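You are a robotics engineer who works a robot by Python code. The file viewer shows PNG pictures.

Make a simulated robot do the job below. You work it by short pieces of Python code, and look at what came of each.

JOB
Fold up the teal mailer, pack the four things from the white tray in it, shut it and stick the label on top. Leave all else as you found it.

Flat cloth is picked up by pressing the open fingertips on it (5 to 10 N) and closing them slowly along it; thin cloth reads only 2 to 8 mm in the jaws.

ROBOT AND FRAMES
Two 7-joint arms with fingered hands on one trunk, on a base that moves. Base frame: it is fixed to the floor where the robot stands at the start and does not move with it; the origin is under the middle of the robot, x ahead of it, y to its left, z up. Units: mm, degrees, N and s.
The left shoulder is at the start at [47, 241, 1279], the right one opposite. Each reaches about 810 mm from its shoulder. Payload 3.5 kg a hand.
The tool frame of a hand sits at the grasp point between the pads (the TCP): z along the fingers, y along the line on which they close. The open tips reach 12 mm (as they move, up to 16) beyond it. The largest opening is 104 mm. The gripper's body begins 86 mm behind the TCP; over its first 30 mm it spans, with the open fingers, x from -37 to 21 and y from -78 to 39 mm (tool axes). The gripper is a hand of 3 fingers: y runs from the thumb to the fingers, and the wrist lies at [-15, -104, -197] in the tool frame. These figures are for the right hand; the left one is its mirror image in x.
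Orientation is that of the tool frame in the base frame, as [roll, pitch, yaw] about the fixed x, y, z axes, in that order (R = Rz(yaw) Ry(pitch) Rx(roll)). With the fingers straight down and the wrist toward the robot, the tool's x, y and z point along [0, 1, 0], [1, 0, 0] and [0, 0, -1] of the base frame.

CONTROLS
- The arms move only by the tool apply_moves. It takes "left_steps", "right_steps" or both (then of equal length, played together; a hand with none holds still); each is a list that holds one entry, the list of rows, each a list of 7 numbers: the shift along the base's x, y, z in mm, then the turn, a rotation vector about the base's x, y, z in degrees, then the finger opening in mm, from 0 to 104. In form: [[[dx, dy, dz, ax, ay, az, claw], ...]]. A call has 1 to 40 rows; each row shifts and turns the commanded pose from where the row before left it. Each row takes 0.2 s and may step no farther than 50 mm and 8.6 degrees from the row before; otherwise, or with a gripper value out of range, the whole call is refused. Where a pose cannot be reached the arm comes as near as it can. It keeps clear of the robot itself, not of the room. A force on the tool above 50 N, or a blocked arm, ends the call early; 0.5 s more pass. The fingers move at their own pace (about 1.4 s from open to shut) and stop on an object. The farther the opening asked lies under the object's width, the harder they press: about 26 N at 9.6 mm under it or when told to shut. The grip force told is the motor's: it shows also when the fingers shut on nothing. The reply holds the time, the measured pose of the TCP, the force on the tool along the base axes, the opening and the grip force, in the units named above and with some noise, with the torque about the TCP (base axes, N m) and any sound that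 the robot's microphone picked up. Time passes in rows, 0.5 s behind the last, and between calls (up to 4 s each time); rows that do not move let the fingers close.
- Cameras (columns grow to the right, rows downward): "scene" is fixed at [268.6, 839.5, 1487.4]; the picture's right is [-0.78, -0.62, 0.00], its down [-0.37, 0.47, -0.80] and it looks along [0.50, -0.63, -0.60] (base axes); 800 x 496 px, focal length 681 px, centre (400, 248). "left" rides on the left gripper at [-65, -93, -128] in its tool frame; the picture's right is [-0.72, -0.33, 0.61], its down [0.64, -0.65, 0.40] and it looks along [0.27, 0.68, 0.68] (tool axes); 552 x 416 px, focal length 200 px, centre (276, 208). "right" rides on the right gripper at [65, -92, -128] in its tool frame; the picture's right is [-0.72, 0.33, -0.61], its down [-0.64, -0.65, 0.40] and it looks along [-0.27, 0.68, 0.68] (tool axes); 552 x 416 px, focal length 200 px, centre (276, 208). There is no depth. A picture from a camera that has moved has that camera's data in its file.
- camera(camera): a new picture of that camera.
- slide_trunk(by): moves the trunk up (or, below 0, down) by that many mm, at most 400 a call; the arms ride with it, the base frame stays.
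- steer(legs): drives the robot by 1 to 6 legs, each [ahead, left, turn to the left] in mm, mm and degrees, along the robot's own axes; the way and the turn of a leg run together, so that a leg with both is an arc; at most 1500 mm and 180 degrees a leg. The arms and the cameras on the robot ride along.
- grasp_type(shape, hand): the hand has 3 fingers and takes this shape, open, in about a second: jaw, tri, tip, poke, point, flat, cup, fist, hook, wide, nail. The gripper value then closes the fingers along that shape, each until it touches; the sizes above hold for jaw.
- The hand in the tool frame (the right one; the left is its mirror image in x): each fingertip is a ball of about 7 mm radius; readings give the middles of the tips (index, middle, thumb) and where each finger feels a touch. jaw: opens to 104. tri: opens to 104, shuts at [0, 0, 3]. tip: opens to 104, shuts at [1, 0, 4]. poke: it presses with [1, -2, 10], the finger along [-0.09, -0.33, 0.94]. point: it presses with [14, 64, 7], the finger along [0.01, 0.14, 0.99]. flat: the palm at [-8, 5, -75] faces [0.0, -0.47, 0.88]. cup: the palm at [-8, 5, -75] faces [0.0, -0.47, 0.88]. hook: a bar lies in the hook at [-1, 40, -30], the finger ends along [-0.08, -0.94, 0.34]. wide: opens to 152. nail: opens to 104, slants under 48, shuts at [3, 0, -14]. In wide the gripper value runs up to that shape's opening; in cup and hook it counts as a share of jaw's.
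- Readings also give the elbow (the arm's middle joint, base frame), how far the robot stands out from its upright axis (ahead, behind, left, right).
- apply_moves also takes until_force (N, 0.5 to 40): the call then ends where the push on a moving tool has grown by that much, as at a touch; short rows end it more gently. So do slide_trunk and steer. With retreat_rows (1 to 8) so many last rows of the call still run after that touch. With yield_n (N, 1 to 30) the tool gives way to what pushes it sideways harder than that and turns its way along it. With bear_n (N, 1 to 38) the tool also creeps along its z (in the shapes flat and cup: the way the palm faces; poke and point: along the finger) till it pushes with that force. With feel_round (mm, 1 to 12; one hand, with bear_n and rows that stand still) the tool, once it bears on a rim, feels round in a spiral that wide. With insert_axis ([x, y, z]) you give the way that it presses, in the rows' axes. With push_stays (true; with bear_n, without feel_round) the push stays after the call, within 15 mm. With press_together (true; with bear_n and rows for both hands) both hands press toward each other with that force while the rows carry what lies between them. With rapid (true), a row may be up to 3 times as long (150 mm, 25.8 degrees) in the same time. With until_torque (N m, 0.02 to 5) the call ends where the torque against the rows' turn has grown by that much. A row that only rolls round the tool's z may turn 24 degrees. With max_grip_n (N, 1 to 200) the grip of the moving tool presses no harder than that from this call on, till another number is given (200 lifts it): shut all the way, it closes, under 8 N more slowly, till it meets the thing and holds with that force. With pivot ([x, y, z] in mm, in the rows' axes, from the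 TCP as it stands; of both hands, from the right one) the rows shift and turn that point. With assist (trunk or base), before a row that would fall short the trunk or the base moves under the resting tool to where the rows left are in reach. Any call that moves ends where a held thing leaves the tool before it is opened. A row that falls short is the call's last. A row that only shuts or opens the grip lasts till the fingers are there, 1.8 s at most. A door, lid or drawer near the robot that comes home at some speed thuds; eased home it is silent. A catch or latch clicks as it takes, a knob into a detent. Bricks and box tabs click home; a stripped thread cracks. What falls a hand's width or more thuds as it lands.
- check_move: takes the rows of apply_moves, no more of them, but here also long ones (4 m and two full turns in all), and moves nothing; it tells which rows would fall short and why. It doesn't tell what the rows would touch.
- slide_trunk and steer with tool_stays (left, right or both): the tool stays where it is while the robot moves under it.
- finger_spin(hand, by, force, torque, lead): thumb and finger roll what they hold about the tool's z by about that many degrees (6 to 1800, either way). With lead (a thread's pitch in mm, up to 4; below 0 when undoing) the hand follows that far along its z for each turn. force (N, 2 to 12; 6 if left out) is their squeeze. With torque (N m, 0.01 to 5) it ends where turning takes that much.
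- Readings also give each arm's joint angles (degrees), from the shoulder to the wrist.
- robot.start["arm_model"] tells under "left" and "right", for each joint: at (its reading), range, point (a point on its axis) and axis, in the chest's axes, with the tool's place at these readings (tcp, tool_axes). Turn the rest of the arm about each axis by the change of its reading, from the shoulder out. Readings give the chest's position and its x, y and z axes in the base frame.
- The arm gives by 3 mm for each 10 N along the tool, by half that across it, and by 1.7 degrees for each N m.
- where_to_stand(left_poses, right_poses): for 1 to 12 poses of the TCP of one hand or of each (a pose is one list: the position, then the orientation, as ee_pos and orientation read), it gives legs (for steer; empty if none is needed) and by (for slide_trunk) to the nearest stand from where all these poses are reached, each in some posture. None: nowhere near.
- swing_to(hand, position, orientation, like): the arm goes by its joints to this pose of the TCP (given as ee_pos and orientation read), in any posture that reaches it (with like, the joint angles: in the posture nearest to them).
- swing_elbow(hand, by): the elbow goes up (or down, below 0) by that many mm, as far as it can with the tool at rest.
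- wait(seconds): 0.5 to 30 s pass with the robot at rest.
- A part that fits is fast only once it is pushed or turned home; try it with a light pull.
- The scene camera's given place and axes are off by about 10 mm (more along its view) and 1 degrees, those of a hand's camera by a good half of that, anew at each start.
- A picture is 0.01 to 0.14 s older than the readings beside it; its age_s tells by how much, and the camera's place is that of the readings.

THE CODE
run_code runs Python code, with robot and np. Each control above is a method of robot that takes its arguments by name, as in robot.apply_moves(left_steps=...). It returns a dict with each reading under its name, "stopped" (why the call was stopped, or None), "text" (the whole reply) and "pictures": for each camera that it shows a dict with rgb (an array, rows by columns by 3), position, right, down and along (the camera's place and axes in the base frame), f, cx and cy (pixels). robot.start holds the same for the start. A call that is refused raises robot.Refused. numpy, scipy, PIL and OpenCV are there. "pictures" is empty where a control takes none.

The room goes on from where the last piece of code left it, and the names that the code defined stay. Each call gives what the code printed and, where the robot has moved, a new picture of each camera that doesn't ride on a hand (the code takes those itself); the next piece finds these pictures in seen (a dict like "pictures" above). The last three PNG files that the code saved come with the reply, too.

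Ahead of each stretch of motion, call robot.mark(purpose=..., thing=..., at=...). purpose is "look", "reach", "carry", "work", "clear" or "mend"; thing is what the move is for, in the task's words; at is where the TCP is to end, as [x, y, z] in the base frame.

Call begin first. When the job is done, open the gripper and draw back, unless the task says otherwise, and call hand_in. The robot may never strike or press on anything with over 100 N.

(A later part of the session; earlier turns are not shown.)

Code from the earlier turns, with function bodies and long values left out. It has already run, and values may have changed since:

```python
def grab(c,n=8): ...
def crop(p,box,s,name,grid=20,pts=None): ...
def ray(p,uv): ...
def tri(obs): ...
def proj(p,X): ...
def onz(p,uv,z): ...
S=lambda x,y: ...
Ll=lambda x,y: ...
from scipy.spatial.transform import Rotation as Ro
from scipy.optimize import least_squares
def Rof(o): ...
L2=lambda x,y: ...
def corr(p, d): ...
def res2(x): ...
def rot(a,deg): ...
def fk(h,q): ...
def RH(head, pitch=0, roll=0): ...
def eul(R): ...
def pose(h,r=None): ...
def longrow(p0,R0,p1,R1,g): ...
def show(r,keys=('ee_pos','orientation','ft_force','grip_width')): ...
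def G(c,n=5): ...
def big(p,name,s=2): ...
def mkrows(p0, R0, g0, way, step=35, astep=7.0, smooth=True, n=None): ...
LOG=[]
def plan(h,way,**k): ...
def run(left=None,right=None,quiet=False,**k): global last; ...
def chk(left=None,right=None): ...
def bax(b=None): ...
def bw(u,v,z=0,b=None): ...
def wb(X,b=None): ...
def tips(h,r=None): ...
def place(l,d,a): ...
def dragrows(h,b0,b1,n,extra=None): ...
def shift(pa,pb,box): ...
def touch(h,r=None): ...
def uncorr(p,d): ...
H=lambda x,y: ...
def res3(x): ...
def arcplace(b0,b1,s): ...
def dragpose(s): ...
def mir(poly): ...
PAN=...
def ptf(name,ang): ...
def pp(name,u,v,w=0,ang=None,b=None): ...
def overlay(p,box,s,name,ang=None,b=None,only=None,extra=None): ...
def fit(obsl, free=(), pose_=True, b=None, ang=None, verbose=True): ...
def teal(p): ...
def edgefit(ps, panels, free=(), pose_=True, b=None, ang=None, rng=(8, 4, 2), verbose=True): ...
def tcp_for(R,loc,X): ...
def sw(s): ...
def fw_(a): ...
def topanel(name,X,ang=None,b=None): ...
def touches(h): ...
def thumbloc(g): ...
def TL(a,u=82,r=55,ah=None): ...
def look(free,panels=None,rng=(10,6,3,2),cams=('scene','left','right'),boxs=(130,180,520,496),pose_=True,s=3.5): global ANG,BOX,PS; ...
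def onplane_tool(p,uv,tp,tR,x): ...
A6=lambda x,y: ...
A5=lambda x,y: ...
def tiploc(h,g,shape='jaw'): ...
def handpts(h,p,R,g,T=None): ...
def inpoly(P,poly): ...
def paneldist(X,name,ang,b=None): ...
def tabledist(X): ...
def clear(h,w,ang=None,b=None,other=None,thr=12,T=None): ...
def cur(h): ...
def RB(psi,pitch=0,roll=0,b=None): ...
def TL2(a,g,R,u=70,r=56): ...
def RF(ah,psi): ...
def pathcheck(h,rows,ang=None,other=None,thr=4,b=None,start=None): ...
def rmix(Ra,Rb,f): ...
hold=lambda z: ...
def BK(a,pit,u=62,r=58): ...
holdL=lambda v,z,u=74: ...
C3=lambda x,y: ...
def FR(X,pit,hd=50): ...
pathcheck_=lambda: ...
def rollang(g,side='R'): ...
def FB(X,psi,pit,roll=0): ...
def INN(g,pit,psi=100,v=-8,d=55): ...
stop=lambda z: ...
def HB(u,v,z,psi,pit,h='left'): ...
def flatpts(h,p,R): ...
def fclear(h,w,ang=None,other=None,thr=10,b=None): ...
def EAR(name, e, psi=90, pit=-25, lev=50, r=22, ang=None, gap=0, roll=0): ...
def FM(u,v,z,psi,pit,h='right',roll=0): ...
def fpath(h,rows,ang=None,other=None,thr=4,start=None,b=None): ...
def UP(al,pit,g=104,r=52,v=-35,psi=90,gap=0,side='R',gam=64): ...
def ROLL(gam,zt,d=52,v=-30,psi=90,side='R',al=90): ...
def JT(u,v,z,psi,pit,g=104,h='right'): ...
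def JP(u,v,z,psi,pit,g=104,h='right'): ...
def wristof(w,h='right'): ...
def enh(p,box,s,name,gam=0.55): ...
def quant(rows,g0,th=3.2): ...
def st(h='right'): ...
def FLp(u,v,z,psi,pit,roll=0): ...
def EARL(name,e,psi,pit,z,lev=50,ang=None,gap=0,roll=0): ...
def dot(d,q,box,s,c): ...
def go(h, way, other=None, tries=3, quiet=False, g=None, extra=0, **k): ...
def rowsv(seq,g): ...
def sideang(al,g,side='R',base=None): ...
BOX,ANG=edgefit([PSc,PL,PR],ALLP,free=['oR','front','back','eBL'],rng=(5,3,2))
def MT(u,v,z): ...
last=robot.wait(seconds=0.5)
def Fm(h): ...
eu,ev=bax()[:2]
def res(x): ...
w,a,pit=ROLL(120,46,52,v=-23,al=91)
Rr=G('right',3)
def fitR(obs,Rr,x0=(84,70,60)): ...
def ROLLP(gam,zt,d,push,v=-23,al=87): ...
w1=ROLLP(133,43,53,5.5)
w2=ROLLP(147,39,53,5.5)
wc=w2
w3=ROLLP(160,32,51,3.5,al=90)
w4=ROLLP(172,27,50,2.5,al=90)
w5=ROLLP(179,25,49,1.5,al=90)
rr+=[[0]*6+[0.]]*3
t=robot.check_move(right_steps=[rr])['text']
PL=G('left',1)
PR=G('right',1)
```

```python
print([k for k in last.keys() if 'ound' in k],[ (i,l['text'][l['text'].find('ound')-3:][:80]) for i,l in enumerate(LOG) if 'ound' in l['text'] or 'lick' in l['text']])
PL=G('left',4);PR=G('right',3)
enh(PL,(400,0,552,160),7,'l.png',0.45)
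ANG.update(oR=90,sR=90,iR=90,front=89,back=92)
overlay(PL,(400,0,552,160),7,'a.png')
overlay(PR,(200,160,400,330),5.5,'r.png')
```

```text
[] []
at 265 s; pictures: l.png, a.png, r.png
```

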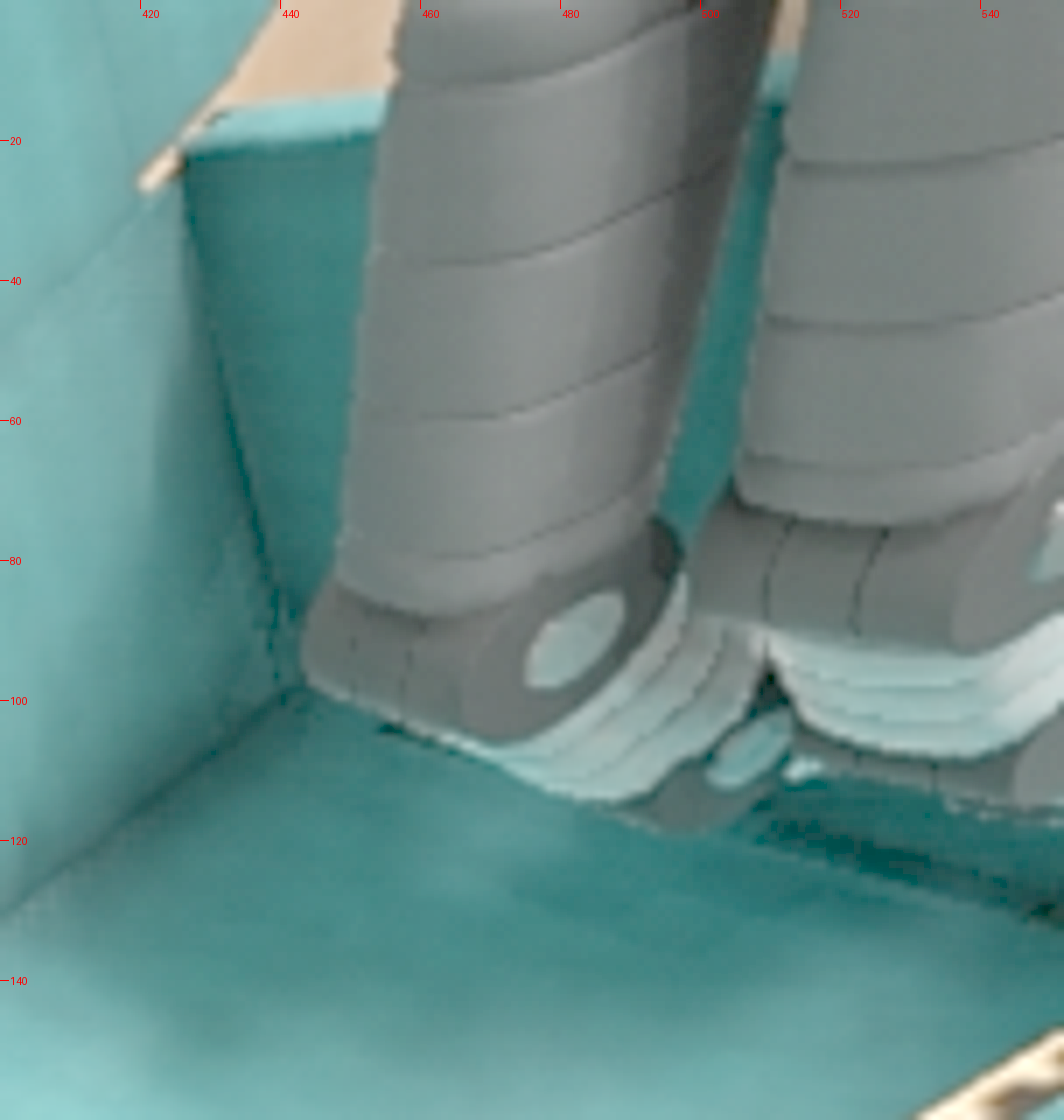

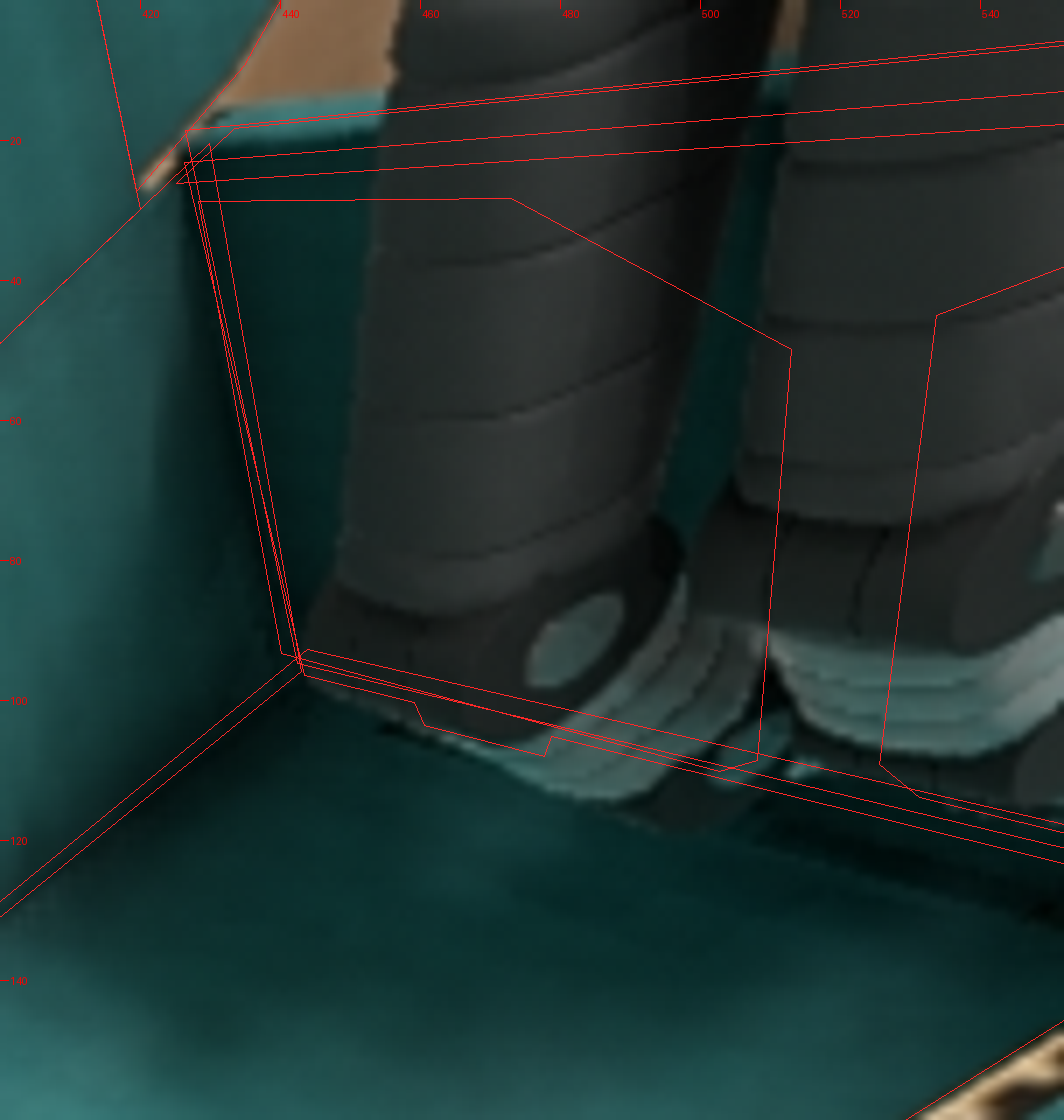

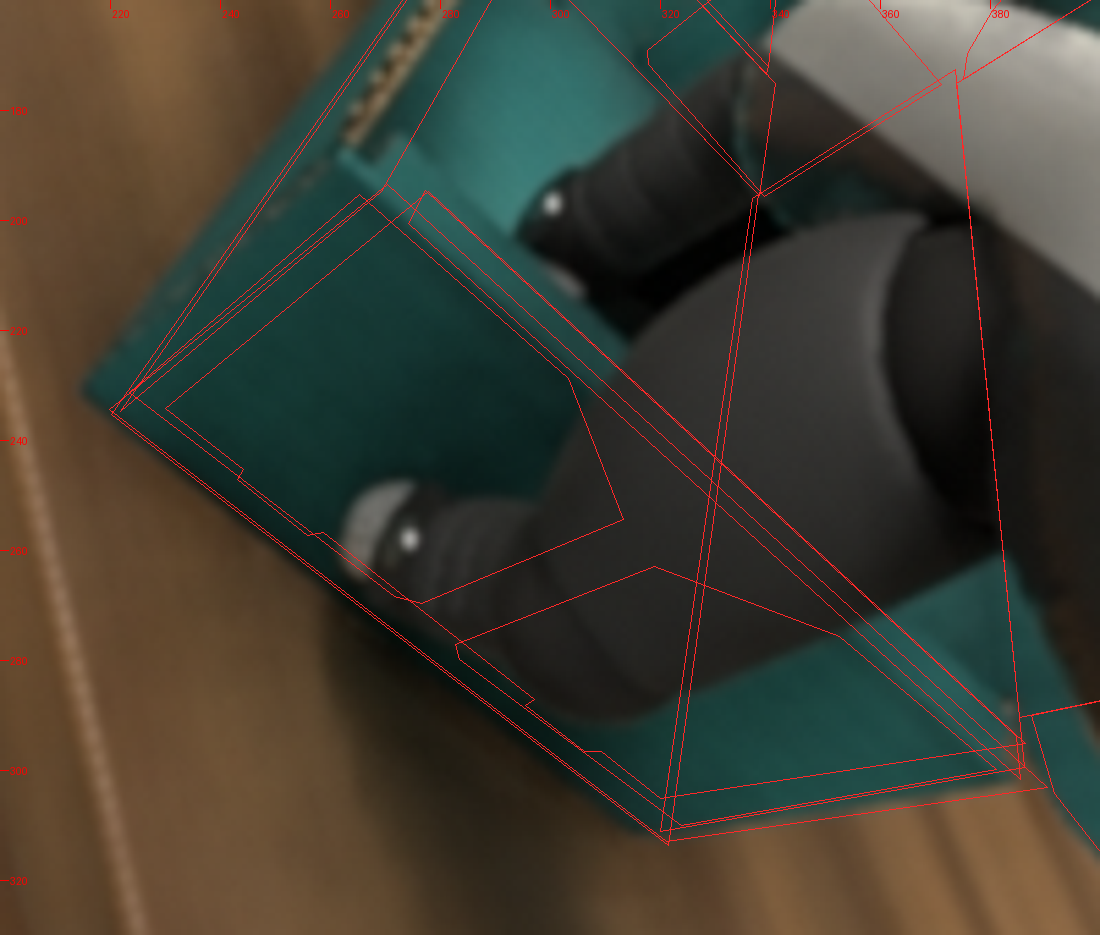

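```python
p,R=pose('right')
robot.mark(purpose='work',thing='teal mailer (right tabs down into slots)',at=list(map(float,p+[0,0,-7])))
ax=np.array(Ro.from_matrix(RB(90,-2)@RB(90,0).T).as_rotvec(degrees=True))
rr=[[0.3*eu[0],0.3*eu[1],-1.8,*ax,0.]]*4+[[0]*7]*2
rr=[[float(x) for x in r] for r in rr]
t=robot.check_move(right_steps=[rr])['text'];print(t)
if 'short' not in t:
    run(right=rr,quiet=True);print(last['stopped']);st('left');st('right');print([l for l in last['text'].split('\n') if not l.startswith(('left','chest','trunk','stands'))])
PL=G('left',3);enh(PL,(400,0,552,160),7,'l.png',0.45)
```

```text
every row is in reach
right fingertips at the last pose, as now bent (base frame): [[708.0, 294.0, 819.0], [715.0, 279.0, 819.0], [693.0, 282.0, 822.0]]
None
[array([-88.6,  21.3,  67.8]), array([-106.4,   50.3,   74.6]), array([-91.3, -76.9,  60.5])] [None, [7.1, 70.5, 7.8], [0.0, -55.0, -1.2]] grip 6.1 [[-6.4, 36.7, 3.8], [10.1, 67.0, 0.9], [0.8, -61.5, -0.8]] F [-1.1  0.  16.2]
[array([ 95.3, -31.3,  25.8]), array([ 95.2, -13.9,  26.9]), array([114.8, -24. ,  26.8])] [[6.4, 3.5, 2.0], [-9.7, 3.5, 1.9], [-0.4, -6.1, 0.6]] grip 20.1 [[6.4, 8.1, 2.4], [-11.0, 8.1, 1.3], [-0.9, -11.5, 2.6]] F [-0.8 -0.1 16.2]
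['time_s: 266.3', 'right_ee_pos: [703.5, 287.7, 832.0]', 'right_orientation: [-176.3, 0.0, 113.3]', 'right_ft_force: [0.7, 0.4, 16.2]', 'right_mean force: [0.43, -0.32, 16.67]', 'right_ft_torque: [0.02, 0.02, -0.02]', 'right_grip_width: 12.4', 'right_grip_force: 20.1', 'right_shape: jaw', 'right_fingertips: [[6.4, 8.1, 2.4], [-11.0, 8.1, 1.3], [-0.9, -11.5, 2.6]]', 'right_touch: [[6.4, 3.5, 2.0], [-9.7, 3.5, 1.9], [-0.4, -6.1, 0.6]]', 'right_joint angles: [61.6, -1.7, -68.4, 90.1, 27.9, -82.2, 39.5]', 'right_elbow: [493.2, 1.6, 969.9]', "right joints allow a turn about the tool's z of: [70.0, -90.0]", 'robot x, y, heading: [218.1, 272.3, -12.9]']
at 266 s; pictures: scene, l.png
```

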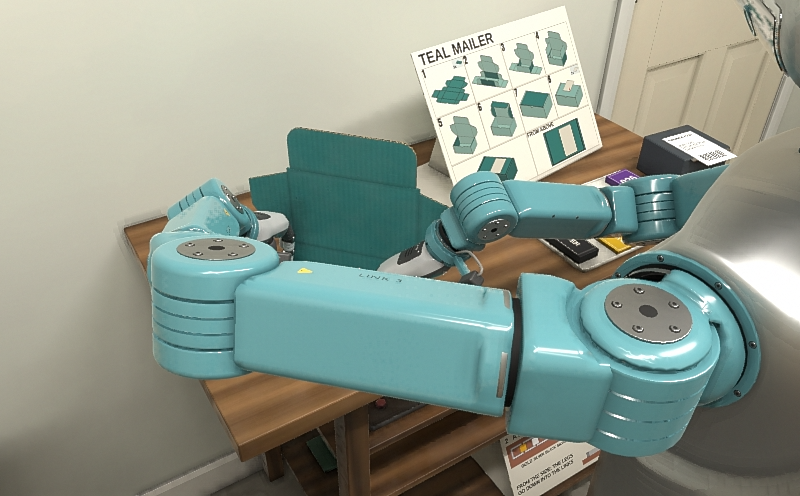

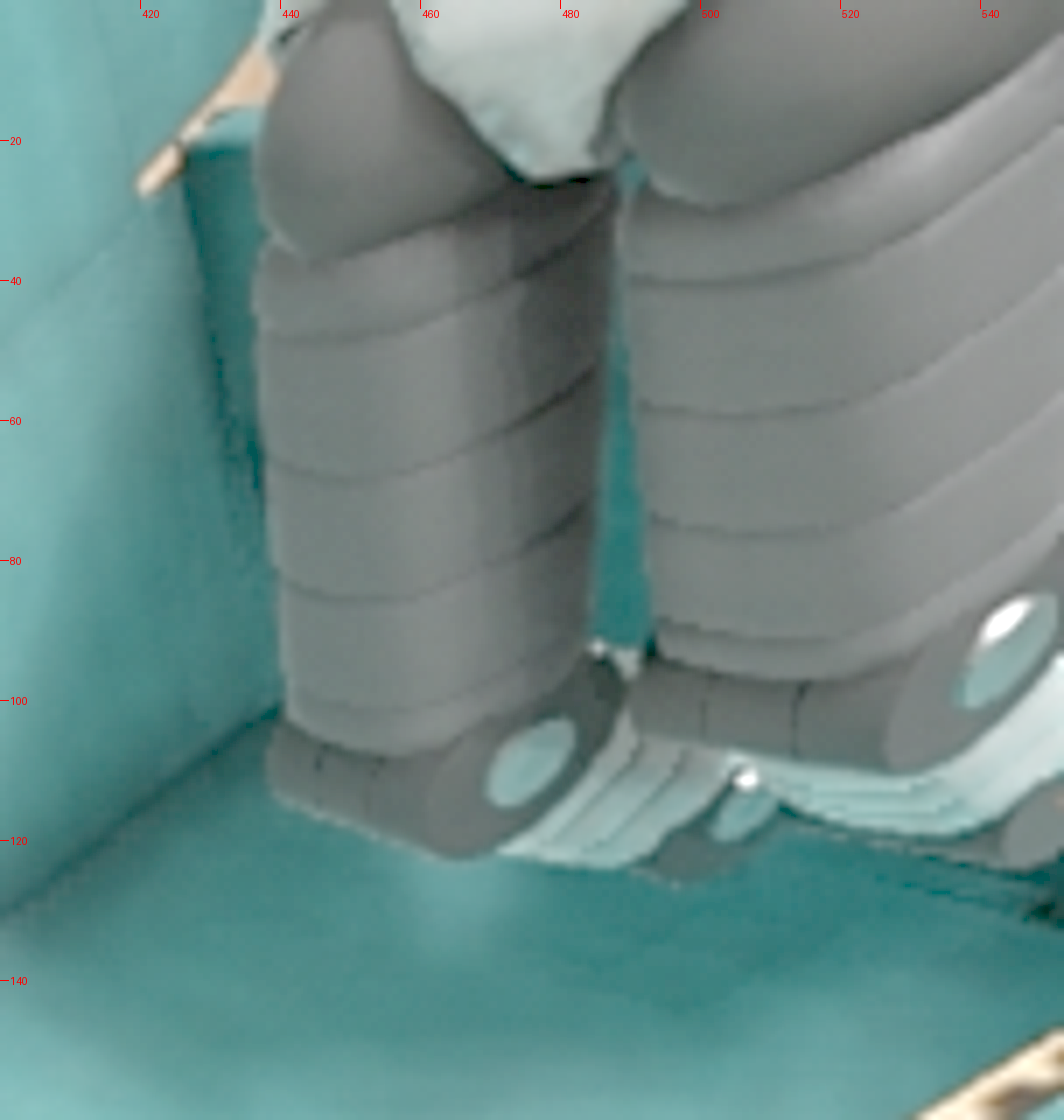

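```python
pR,RR=pose('right');oth=(pR,RR,6)
Y,Ry,_=handpts('right',*oth)
ANG.update(sR=70,iR=110)
def score(w,h='left'):
    X,Rd,N=handpts(h,*w);m=np.linalg.norm(X-(w[0]+w[1]@tiploc(h,w[2])[2]),axis=1)>22
    d={k:(paneldist(X,k,ANG)-Rd)[m if k in('oR','sR','iR','eBR','eFR') else slice(None)].min() for k in PAN}
    d['R']=((np.linalg.norm(X[:,None]-Y[None],axis=2)-Ry).min(1)-Rd).min()
    k=min(d,key=d.get);return d[k],k,d['R'],min(d['lid'],d['wR'],d['tuck'])
out=[]
for v in (15,22,30):
  for psi in (-90,-75,-60,-45):
    for pit in (15,25,35,45):
      for ro in (-15,0,15):
        R=RB(psi,pit,ro);w=(tcp_for(R,tiploc('left',0)[2],bw(100,v,84)),R,0);s=score(w)
        out.append((round(min(s[2],s[3]),1),v,psi,pit,ro,s[1],round(s[0],1),round(s[2],1),round(s[3],1),round(np.linalg.norm(wristof('left',w[0],w[1])-[355,490,1147]) if wristof.__code__.co_argcount==3 else 0)))
for o in sorted(out,reverse=True)[:25]: print(o)
```

```text
(np.float64(5.0), 30, -75, 35, 0, 'R', np.float64(5.0), np.float64(5.0), np.float64(8.2), 0)
(np.float64(4.6), 30, -75, 45, 0, 'R', np.float64(4.6), np.float64(4.6), np.float64(11.1), 0)
(np.float64(3.9), 30, -75, 25, 0, 'lid', np.float64(3.9), np.float64(5.3), np.float64(3.9), 0)
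(np.float64(1.0), 15, -75, 35, -15, 'R', np.float64(1.0), np.float64(1.0), np.float64(1.6), 0)
(np.float64(0.2), 22, -75, 45, -15, 'lid', np.float64(0.2), np.float64(6.4), np.float64(0.2), 0)
(np.float64(0.0), 30, -60, 45, -15, 'R', np.float64(0.0), np.float64(0.0), np.float64(2.8), 0)
(np.float64(0.0), 15, -75, 45, -15, 'R', np.float64(0.0), np.float64(0.0), np.float64(7.2), 0)
(np.float64(-0.3), 30, -75, 15, 0, 'wR', np.float64(-0.3), np.float64(5.7), np.float64(-0.3), 0)
(np.float64(-1.9), 30, -60, 15, 0, 'wR', np.float64(-1.9), np.float64(-0.6), np.float64(-1.9), 0)
(np.float64(-2.1), 22, -75, 15, 0, 'R', np.float64(-2.1), np.float64(-2.1), np.float64(7.7), 0)
(np.float64(-2.4), 22, -75, 25, 0, 'R', np.float64(-2.4), np.float64(-2.4), np.float64(11.9), 0)
(np.float64(-2.9), 22, -75, 35, 0, 'R', np.float64(-2.9), np.float64(-2.9), np.float64(16.2), 0)
(np.float64(-3.2), 22, -75, 45, 0, 'R', np.float64(-3.2), np.float64(-3.2), np.float64(19.1), 0)
(np.float64(-3.4), 30, -60, 25, 0, 'R', np.float64(-3.4), np.float64(-3.4), np.float64(4.8), 0)
(np.float64(-3.5), 30, -60, 35, 0, 'R', np.float64(-3.5), np.float64(-3.5), np.float64(9.0), 0)
(np.float64(-4.3), 22, -60, 35, -15, 'R', np.float64(-4.3), np.float64(-4.3), np.float64(2.2), 0)
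(np.float64(-5.4), 22, -75, 35, -15, 'lid', np.float64(-5.4), np.float64(7.2), np.float64(-5.4), 0)
(np.float64(-5.8), 30, -60, 35, -15, 'lid', np.float64(-5.8), np.float64(3.0), np.float64(-5.8), 0)
(np.float64(-5.9), 30, -60, 45, 0, 'R', np.float64(-5.9), np.float64(-5.9), np.float64(10.7), 0)
(np.float64(-6.0), 15, -75, 25, -15, 'tuck', np.float64(-6.0), np.float64(0.7), np.float64(-6.0), 0)
(np.float64(-6.1), 22, -60, 25, -15, 'lid', np.float64(-6.1), np.float64(-1.4), np.float64(-6.1), 0)
(np.float64(-6.4), 22, -60, 45, -15, 'R', np.float64(-6.4), np.float64(-6.4), np.float64(10.8), 0)
(np.float64(-6.6), 15, -60, 15, -15, 'wR', np.float64(-6.6), np.float64(-5.2), np.float64(-6.6), 0)
(np.float64(-7.1), 22, -60, 15, 0, 'R', np.float64(-7.1), np.float64(-7.1), np.float64(6.1), 0)
(np.float64(-7.8), 30, -75, 45, -15, 'lid', np.float64(-7.8), np.float64(13.5), np.float64(-7.8), 0)
at 266 s; pictures: none, as the robot has not moved
```

```python
p,R=pose('right')
robot.mark(purpose='work',thing='teal mailer (right tabs down into slots)',at=list(map(float,p+[0,0,-4])))
PLb=G('left',3)
rr=[[0]*7]+[[0.3*eu[0],0.3*eu[1],-2.0,*ax,0.]]*4+[[0]*7]*2
rr=[[float(x) for x in r] for r in rr]
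t=robot.check_move(right_steps=[rr])['text'];print(t)
def rep(): print([l for l in last['text'].split('\n') if not l.startswith(('left_','right_','left j','right j','chest','trunk','stands','robot x'))])
if 'short' not in t:
    run(right=rr,quiet=True,max_grip_n=35);print(last['stopped']);st('left');st('right');rep();print(last['right_joint angles'])
PL=G('left',3);enh(PL,(400,0,552,160),7,'l.png',0.45);PR=G('right',3);enh(PR,(200,150,400,330),5.5,'r.png',0.6)
```

```text
every row is in reach
right fingertips at the last pose, as now bent (base frame): [[705.0, 294.0, 810.0], [712.0, 278.0, 811.0], [691.0, 281.0, 814.0]]
None
[array([-88.6,  21.4,  67.9]), array([-107.2,   49.2,   74.7]), array([-91.3, -76.8,  60.6])] [None, [6.7, 70.6, 8.1], [0.2, -55.2, -0.4]] grip 6.1 [[-6.4, 36.7, 3.8], [11.0, 65.9, 0.8], [0.8, -61.5, -0.8]] F [-1.4 -0.2 18. ]
[array([ 95.5, -28.5,  22.1]), array([ 94.8, -17. ,  21.8]), array([112.7, -25.1,  25.1])] [[2.5, 3.2, 1.3], [-10.1, 3.0, 3.4], [-0.5, -8.1, 0.8]] grip 25.8 [[2.0, 7.0, 1.5], [-9.5, 7.7, 1.7], [-1.3, -10.4, 2.0]] F [-3.3 -1.2 27.1]
['time_s: 267.8']
[69.3, -4.3, -73.4, 81.0, 39.5, -82.1, 40.3]
at 268 s; pictures: scene, l.png, r.png
```

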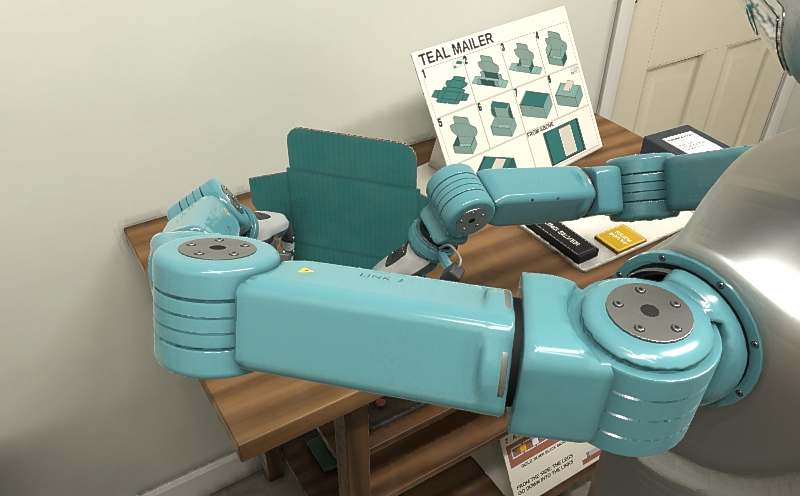

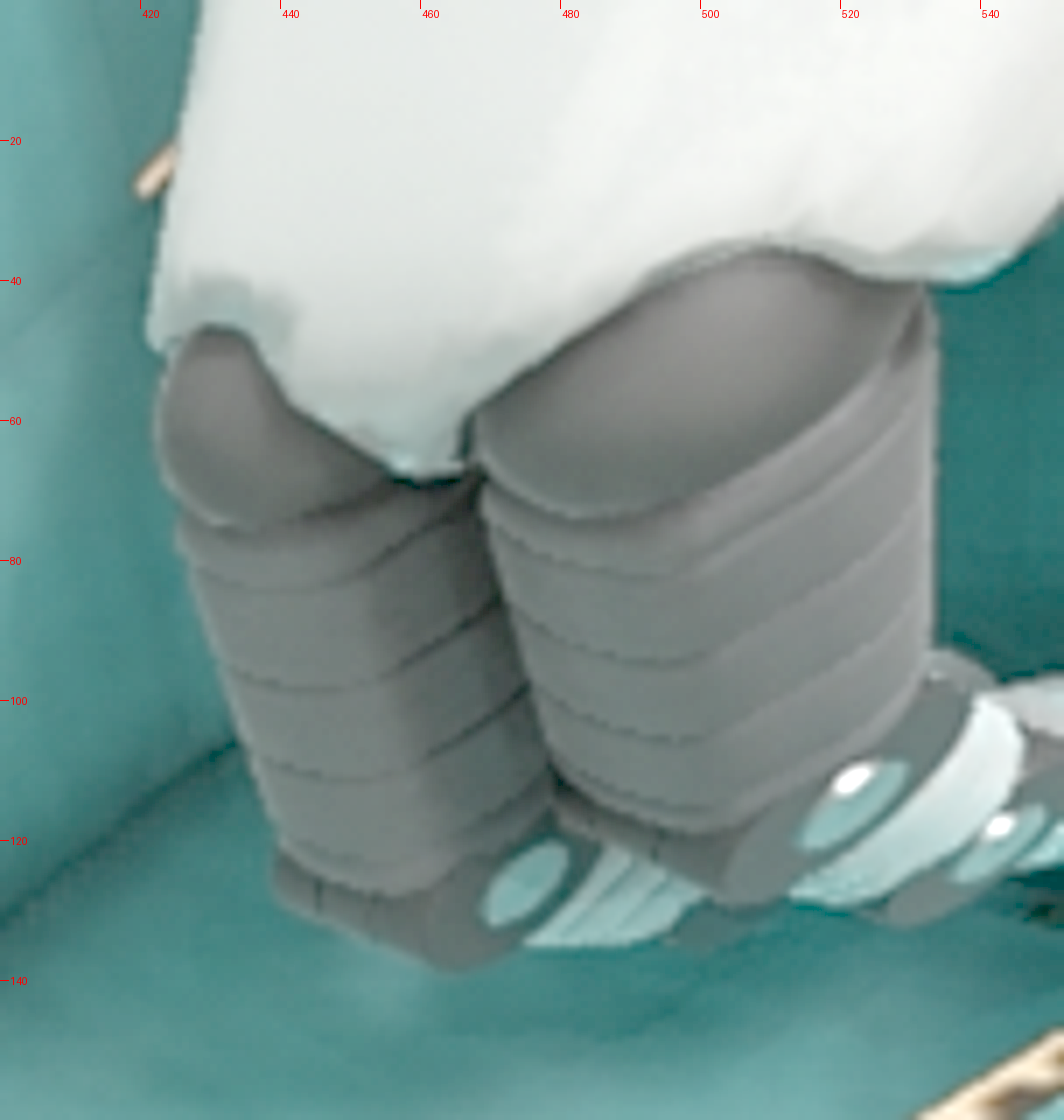

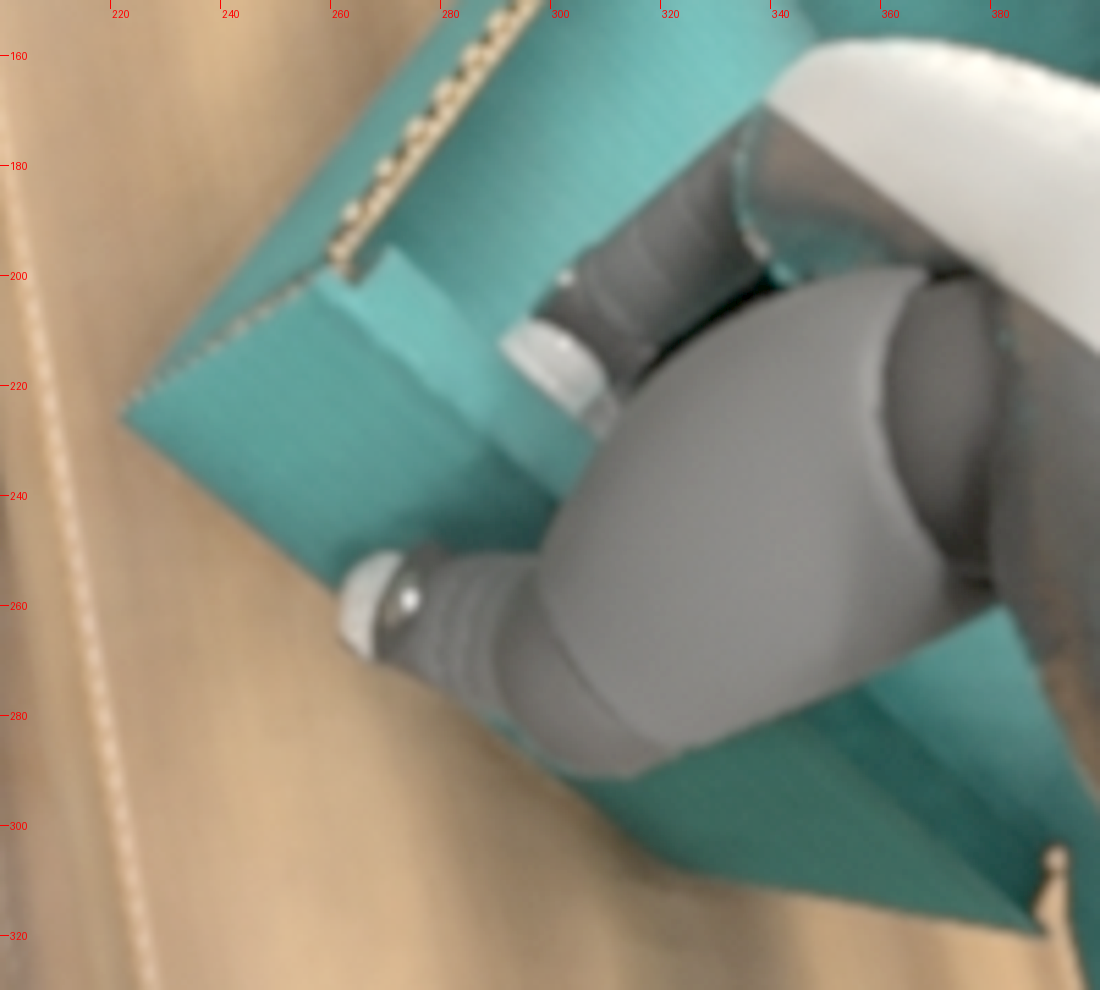

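```python
SH={'left':np.array([355,490,1147.]),'right':np.array([250,20,1147.])}
out=[]
for vr,pr in ((-23,10),(-23,20),(-5,10),(-5,20)):
  wr=(bw(104.5,vr,28),RB(90,pr),6);Y,Ry,_=handpts('right',*wr)
  for v in (-45,-54):
    for psi in (-45,-30,-15,0):
      for pit in (20,35,50,65):
        for ro in (-30,-15,0):
          R=RB(psi,pit,ro);w=(tcp_for(R,tiploc('left',0)[2],bw(100,v,84)),R,0);s=score(w)
          out.append((round(float(s[0]),1),vr,pr,v,psi,pit,ro,s[1],round(float(s[2]),1),round(float(np.linalg.norm(wristof(w,'left')-SH['left'])))))
for key in ((-23,10),(-23,20),(-5,10),(-5,20)):
    for o in sorted([o for o in out if o[1:3]==key],key=lambda o:-min(o[8],o[0]+8))[:10]: print(o)
    print()
print((RB(0,0,-30)@[0,0,-1])@eu)
```

```text
(0.6, -23, 10, -54, 0, 65, 0, 'R', 0.6, 376)
(0.1, -23, 10, -54, 0, 65, -30, 'R', 0.1, 378)
(0.0, -23, 10, -54, 0, 65, -15, 'R', 0.0, 378)
(-0.9, -23, 10, -54, -30, 65, 0, 'R', -0.9, 465)
(-1.0, -23, 10, -54, -15, 65, 0, 'R', -1.0, 419)
(-1.8, -23, 10, -54, 0, 50, 0, 'R', -1.8, 340)
(-2.1, -23, 10, -54, 0, 50, -15, 'R', -2.1, 353)
(-2.3, -23, 10, -54, 0, 50, -30, 'R', -2.3, 367)
(-2.4, -23, 10, -54, -15, 65, -15, 'R', -2.4, 421)
(-2.6, -23, 10, -54, -15, 50, 0, 'R', -2.6, 386)

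(1.6, -23, 20, -54, 0, 65, -15, 'R', 1.6, 378)
(1.1, -23, 20, -54, 0, 65, -30, 'R', 1.1, 378)
(0.9, -23, 20, -54, 0, 65, 0, 'R', 0.9, 376)
(-1.1, -23, 20, -54, 0, 50, -30, 'R', -1.1, 367)
(-1.1, -23, 20, -54, 0, 50, -15, 'R', -1.1, 353)
(-1.5, -23, 20, -54, 0, 50, 0, 'R', -1.5, 340)
(-2.1, -23, 20, -54, -15, 65, -30, 'R', -2.1, 421)
(-2.2, -23, 20, -54, -15, 65, -15, 'R', -2.2, 421)
(-2.3, -23, 20, -54, -15, 65, 0, 'R', -2.3, 419)
(-3.3, -23, 20, -54, 0, 35, -15, 'R', -3.3, 342)

(9.1, -5, 10, -54, 0, 50, 0, 'front', 15.6, 340)
(8.8, -5, 10, -54, 0, 50, -30, 'front', 15.5, 367)
(9.0, -5, 10, -54, 0, 50, -15, 'front', 15.5, 353)
(6.0, -5, 10, -54, -15, 65, -30, 'front', 14.7, 421)
(6.0, -5, 10, -54, 0, 65, -30, 'front', 17.5, 378)
(5.9, -5, 10, -54, -15, 65, -15, 'front', 15.0, 421)
(5.9, -5, 10, -54, 0, 65, -15, 'front', 17.9, 378)
(9.1, -5, 10, -54, -15, 50, 0, 'front', 13.8, 386)
(5.8, -5, 10, -54, -15, 65, 0, 'front', 15.7, 419)
(5.8, -5, 10, -54, 0, 65, 0, 'front', 18.1, 376)

(8.8, -5, 20, -54, 0, 50, -30, 'front', 16.2, 367)
(9.0, -5, 20, -54, 0, 50, -15, 'front', 16.1, 353)
(9.1, -5, 20, -54, 0, 50, 0, 'front', 15.9, 340)
(6.0, -5, 20, -54, -15, 65, -30, 'front', 15.0, 421)
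(10.8, -5, 20, -54, 0, 35, -30, 'front', 14.0, 369)
(6.0, -5, 20, -54, 0, 65, -30, 'front', 18.8, 378)
(5.9, -5, 20, -54, -15, 65, -15, 'front', 15.2, 421)
(5.9, -5, 20, -54, 0, 65, -15, 'front', 18.7, 378)
(5.8, -5, 20, -54, -15, 65, 0, 'front', 15.4, 419)
(5.8, -5, 20, -54, 0, 65, 0, 'front', 18.3, 376)

-0.49999999999999994
at 268 s; pictures: none, as the robot has not moved
```

```python
p,R=pose('right')
# commanded pose = w5 plus the eight pressing rows
pc=w5[0]+8*0.3*np.array([eu[0],eu[1],0])+[0,0,-1.8*4-2.0*4];Rc=Ro.from_rotvec(8*ax,degrees=True).as_matrix()@w5[1]
print(wb(pc),eul(Rc),wb(p),eul(R))
wa=(bw(104.5,-23,28),RB(90,-5),14);wz=(bw(104.3,3,31),RB(90,12),14)
robot.mark(purpose='work',thing='teal mailer (hold the right inner wall against the ears)',at=list(map(float,wz[0])))
rr=mkrows(pc,Rc,14,[wa,wz],n=7)
for r in rr: r[6]=14.
print(np.round(rr,1))
t=robot.check_move(right_steps=[rr])['text'];print(t)
if 'short' not in t:
    run(right=rr,quiet=True,max_grip_n=14);print(last['stopped']);st('left');st('right');rep()
PL=G('left',3);enh(PL,(400,0,552,160),7,'l.png',0.45);PR=G('right',3);enh(PR,(160,150,400,330),4.5,'r.png',0.6)
```

```text
[104.79567016 -23.          11.77073236] [-167.46, 0.0, 113.34] [102.07135209 -26.49530151  25.        ] [-168.5, 0.0, 113.6]
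[[ 0.1  0.1  9.7  1.4 -3.2  0.  14. ]
 [ 0.2  0.   6.2  1.4 -3.2  0.  14. ]
 [ 0.6 -0.9  1.3  1.4 -3.2 -0.  14. ]
 [ 1.5 -3.2  0.9  1.4 -3.2 -0.  14. ]
 [ 2.2 -5.1  0.6  1.4 -3.2 -0.  14. ]
 [ 2.9 -6.7  0.4  1.4 -3.2  0.  14. ]
 [ 3.4 -7.9  0.1  1.4 -3.2 -0.  14. ]]
every row is in reach
right fingertips at the last pose, as now bent (base frame): [[718.0, 266.0, 834.0], [722.0, 255.0, 834.0], [703.0, 256.0, 829.0]]
None
[array([-89.3,  22. ,  67.6]), array([-107.9,   49.7,   74.4]), array([-91.6, -76.1,  60.8])] [None, [7.0, 69.9, 8.0], [-1.9, -53.8, -1.2]] grip 6.0 [[-6.4, 36.7, 3.8], [11.0, 65.9, 0.8], [0.4, -61.3, -1.3]] F [-0.3  0.5 17.2]
[array([98.5,  0.4, 30.5]), array([96.7, 13.2, 30.7]), array([122.9,   4.1,  24.1])] [[-1.6, 4.6, 0.7], None, [-0.2, -12.1, 4.0]] grip 0.1 [[2.0, 7.5, 1.8], [-10.8, 9.3, 1.9], [-1.7, -17.7, 3.0]] F [ 3.1 -1.2  0.9]
['time_s: 269.7']
at 270 s; pictures: scene, l.png, r.png
```

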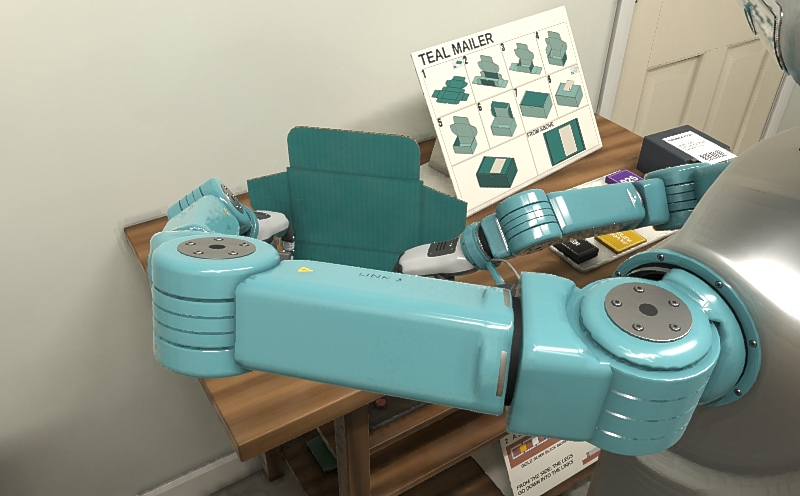

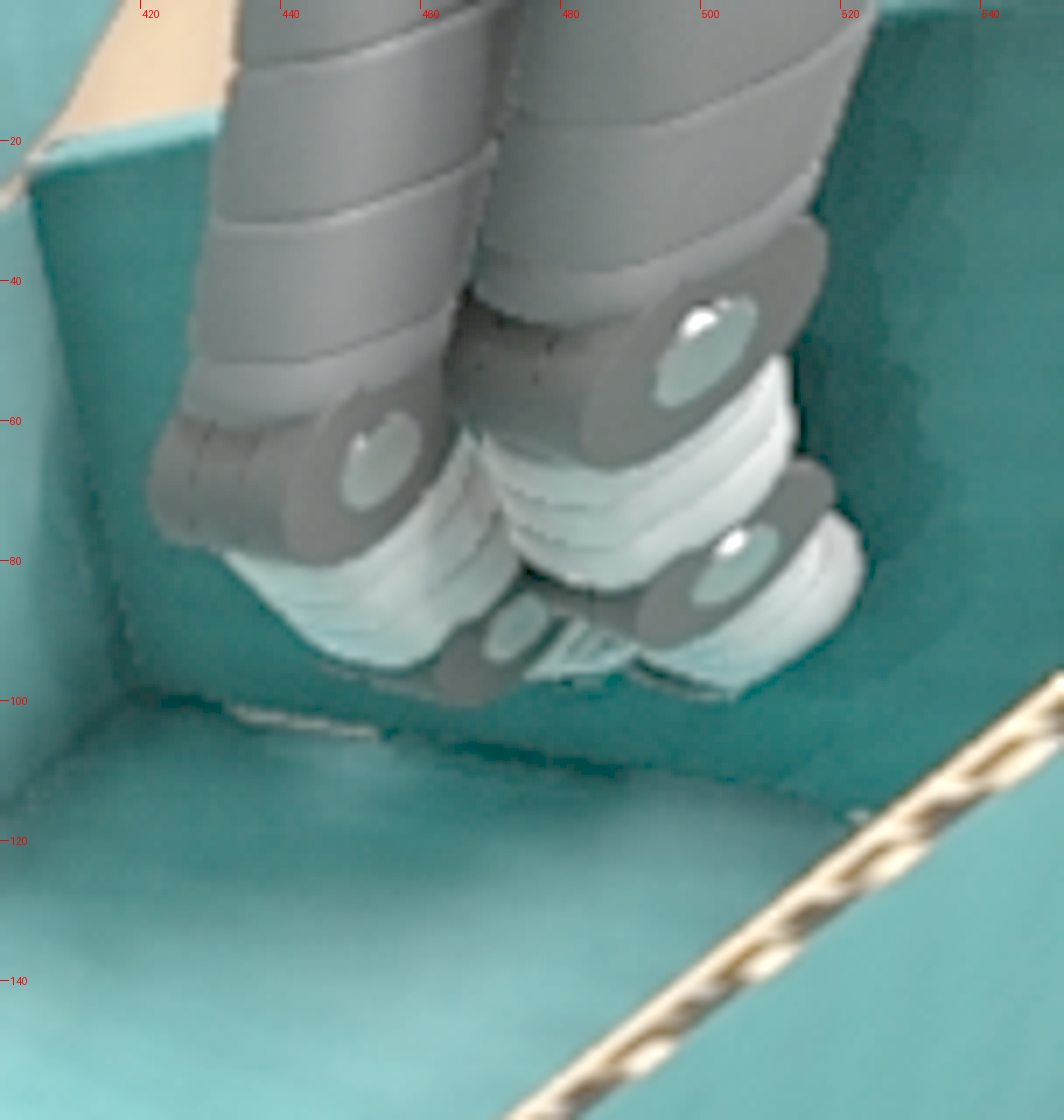

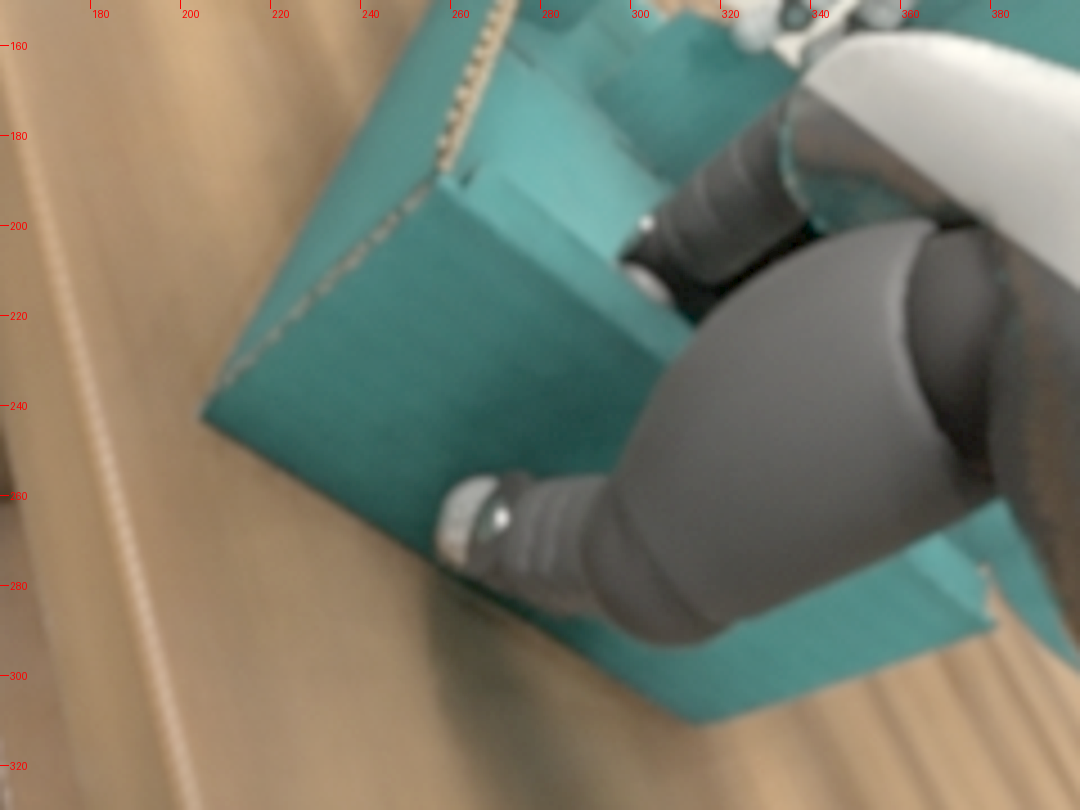

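```python
Lp=bw(-107,50,0)
def turned(b,da,piv): 
    return {'c':piv+rot([0,0,1],da)@(b['c']-piv),'a':b['a']+da}
BOX=turned(BOX,5.5,Lp);ANG.update(sR=80,iR=100)
look(('front','back'),panels=['base','front','back','lid','tuck','wL','wR','oL','iL','oR'],rng=(10,6,4,3,2))
eu,ev=bax()[:2];st('right');st('left')
PL=G('left',6);enh(PL,(410,85,540,130),9,'a.png',0.5);overlay(PL,(390,0,552,160),6.5,'l.png')
```

```text
edgefit [807.8 293.9 803.3] -61.26 {'front': np.float64(89.0), 'back': np.float64(91.5)} n [98, 175, 235] med 0.77
[array([ 92.1, -19. ,  30.5]), array([91.5, -6.1, 30.7]), array([116.7, -17.6,  24.1])] [[-1.6, 4.6, 0.7], None, [-0.2, -12.1, 4.0]] grip 0.1 [[2.0, 7.5, 1.8], [-10.8, 9.3, 1.9], [-1.7, -17.7, 3.0]] F [ 2.9 -1.5  0.9]
[array([-92.8,  20.1,  67.6]), array([-108.7,   49.5,   74.4]), array([-104.4,  -77.3,   60.8])] [None, [7.0, 69.9, 8.0], [-1.9, -53.8, -1.2]] grip 6.0 [[-6.4, 36.7, 3.8], [11.0, 65.9, 0.8], [0.4, -61.3, -1.3]] F [-0.3  0.5 17.2]
at 270 s; pictures: r.png, a.png, l.png
```

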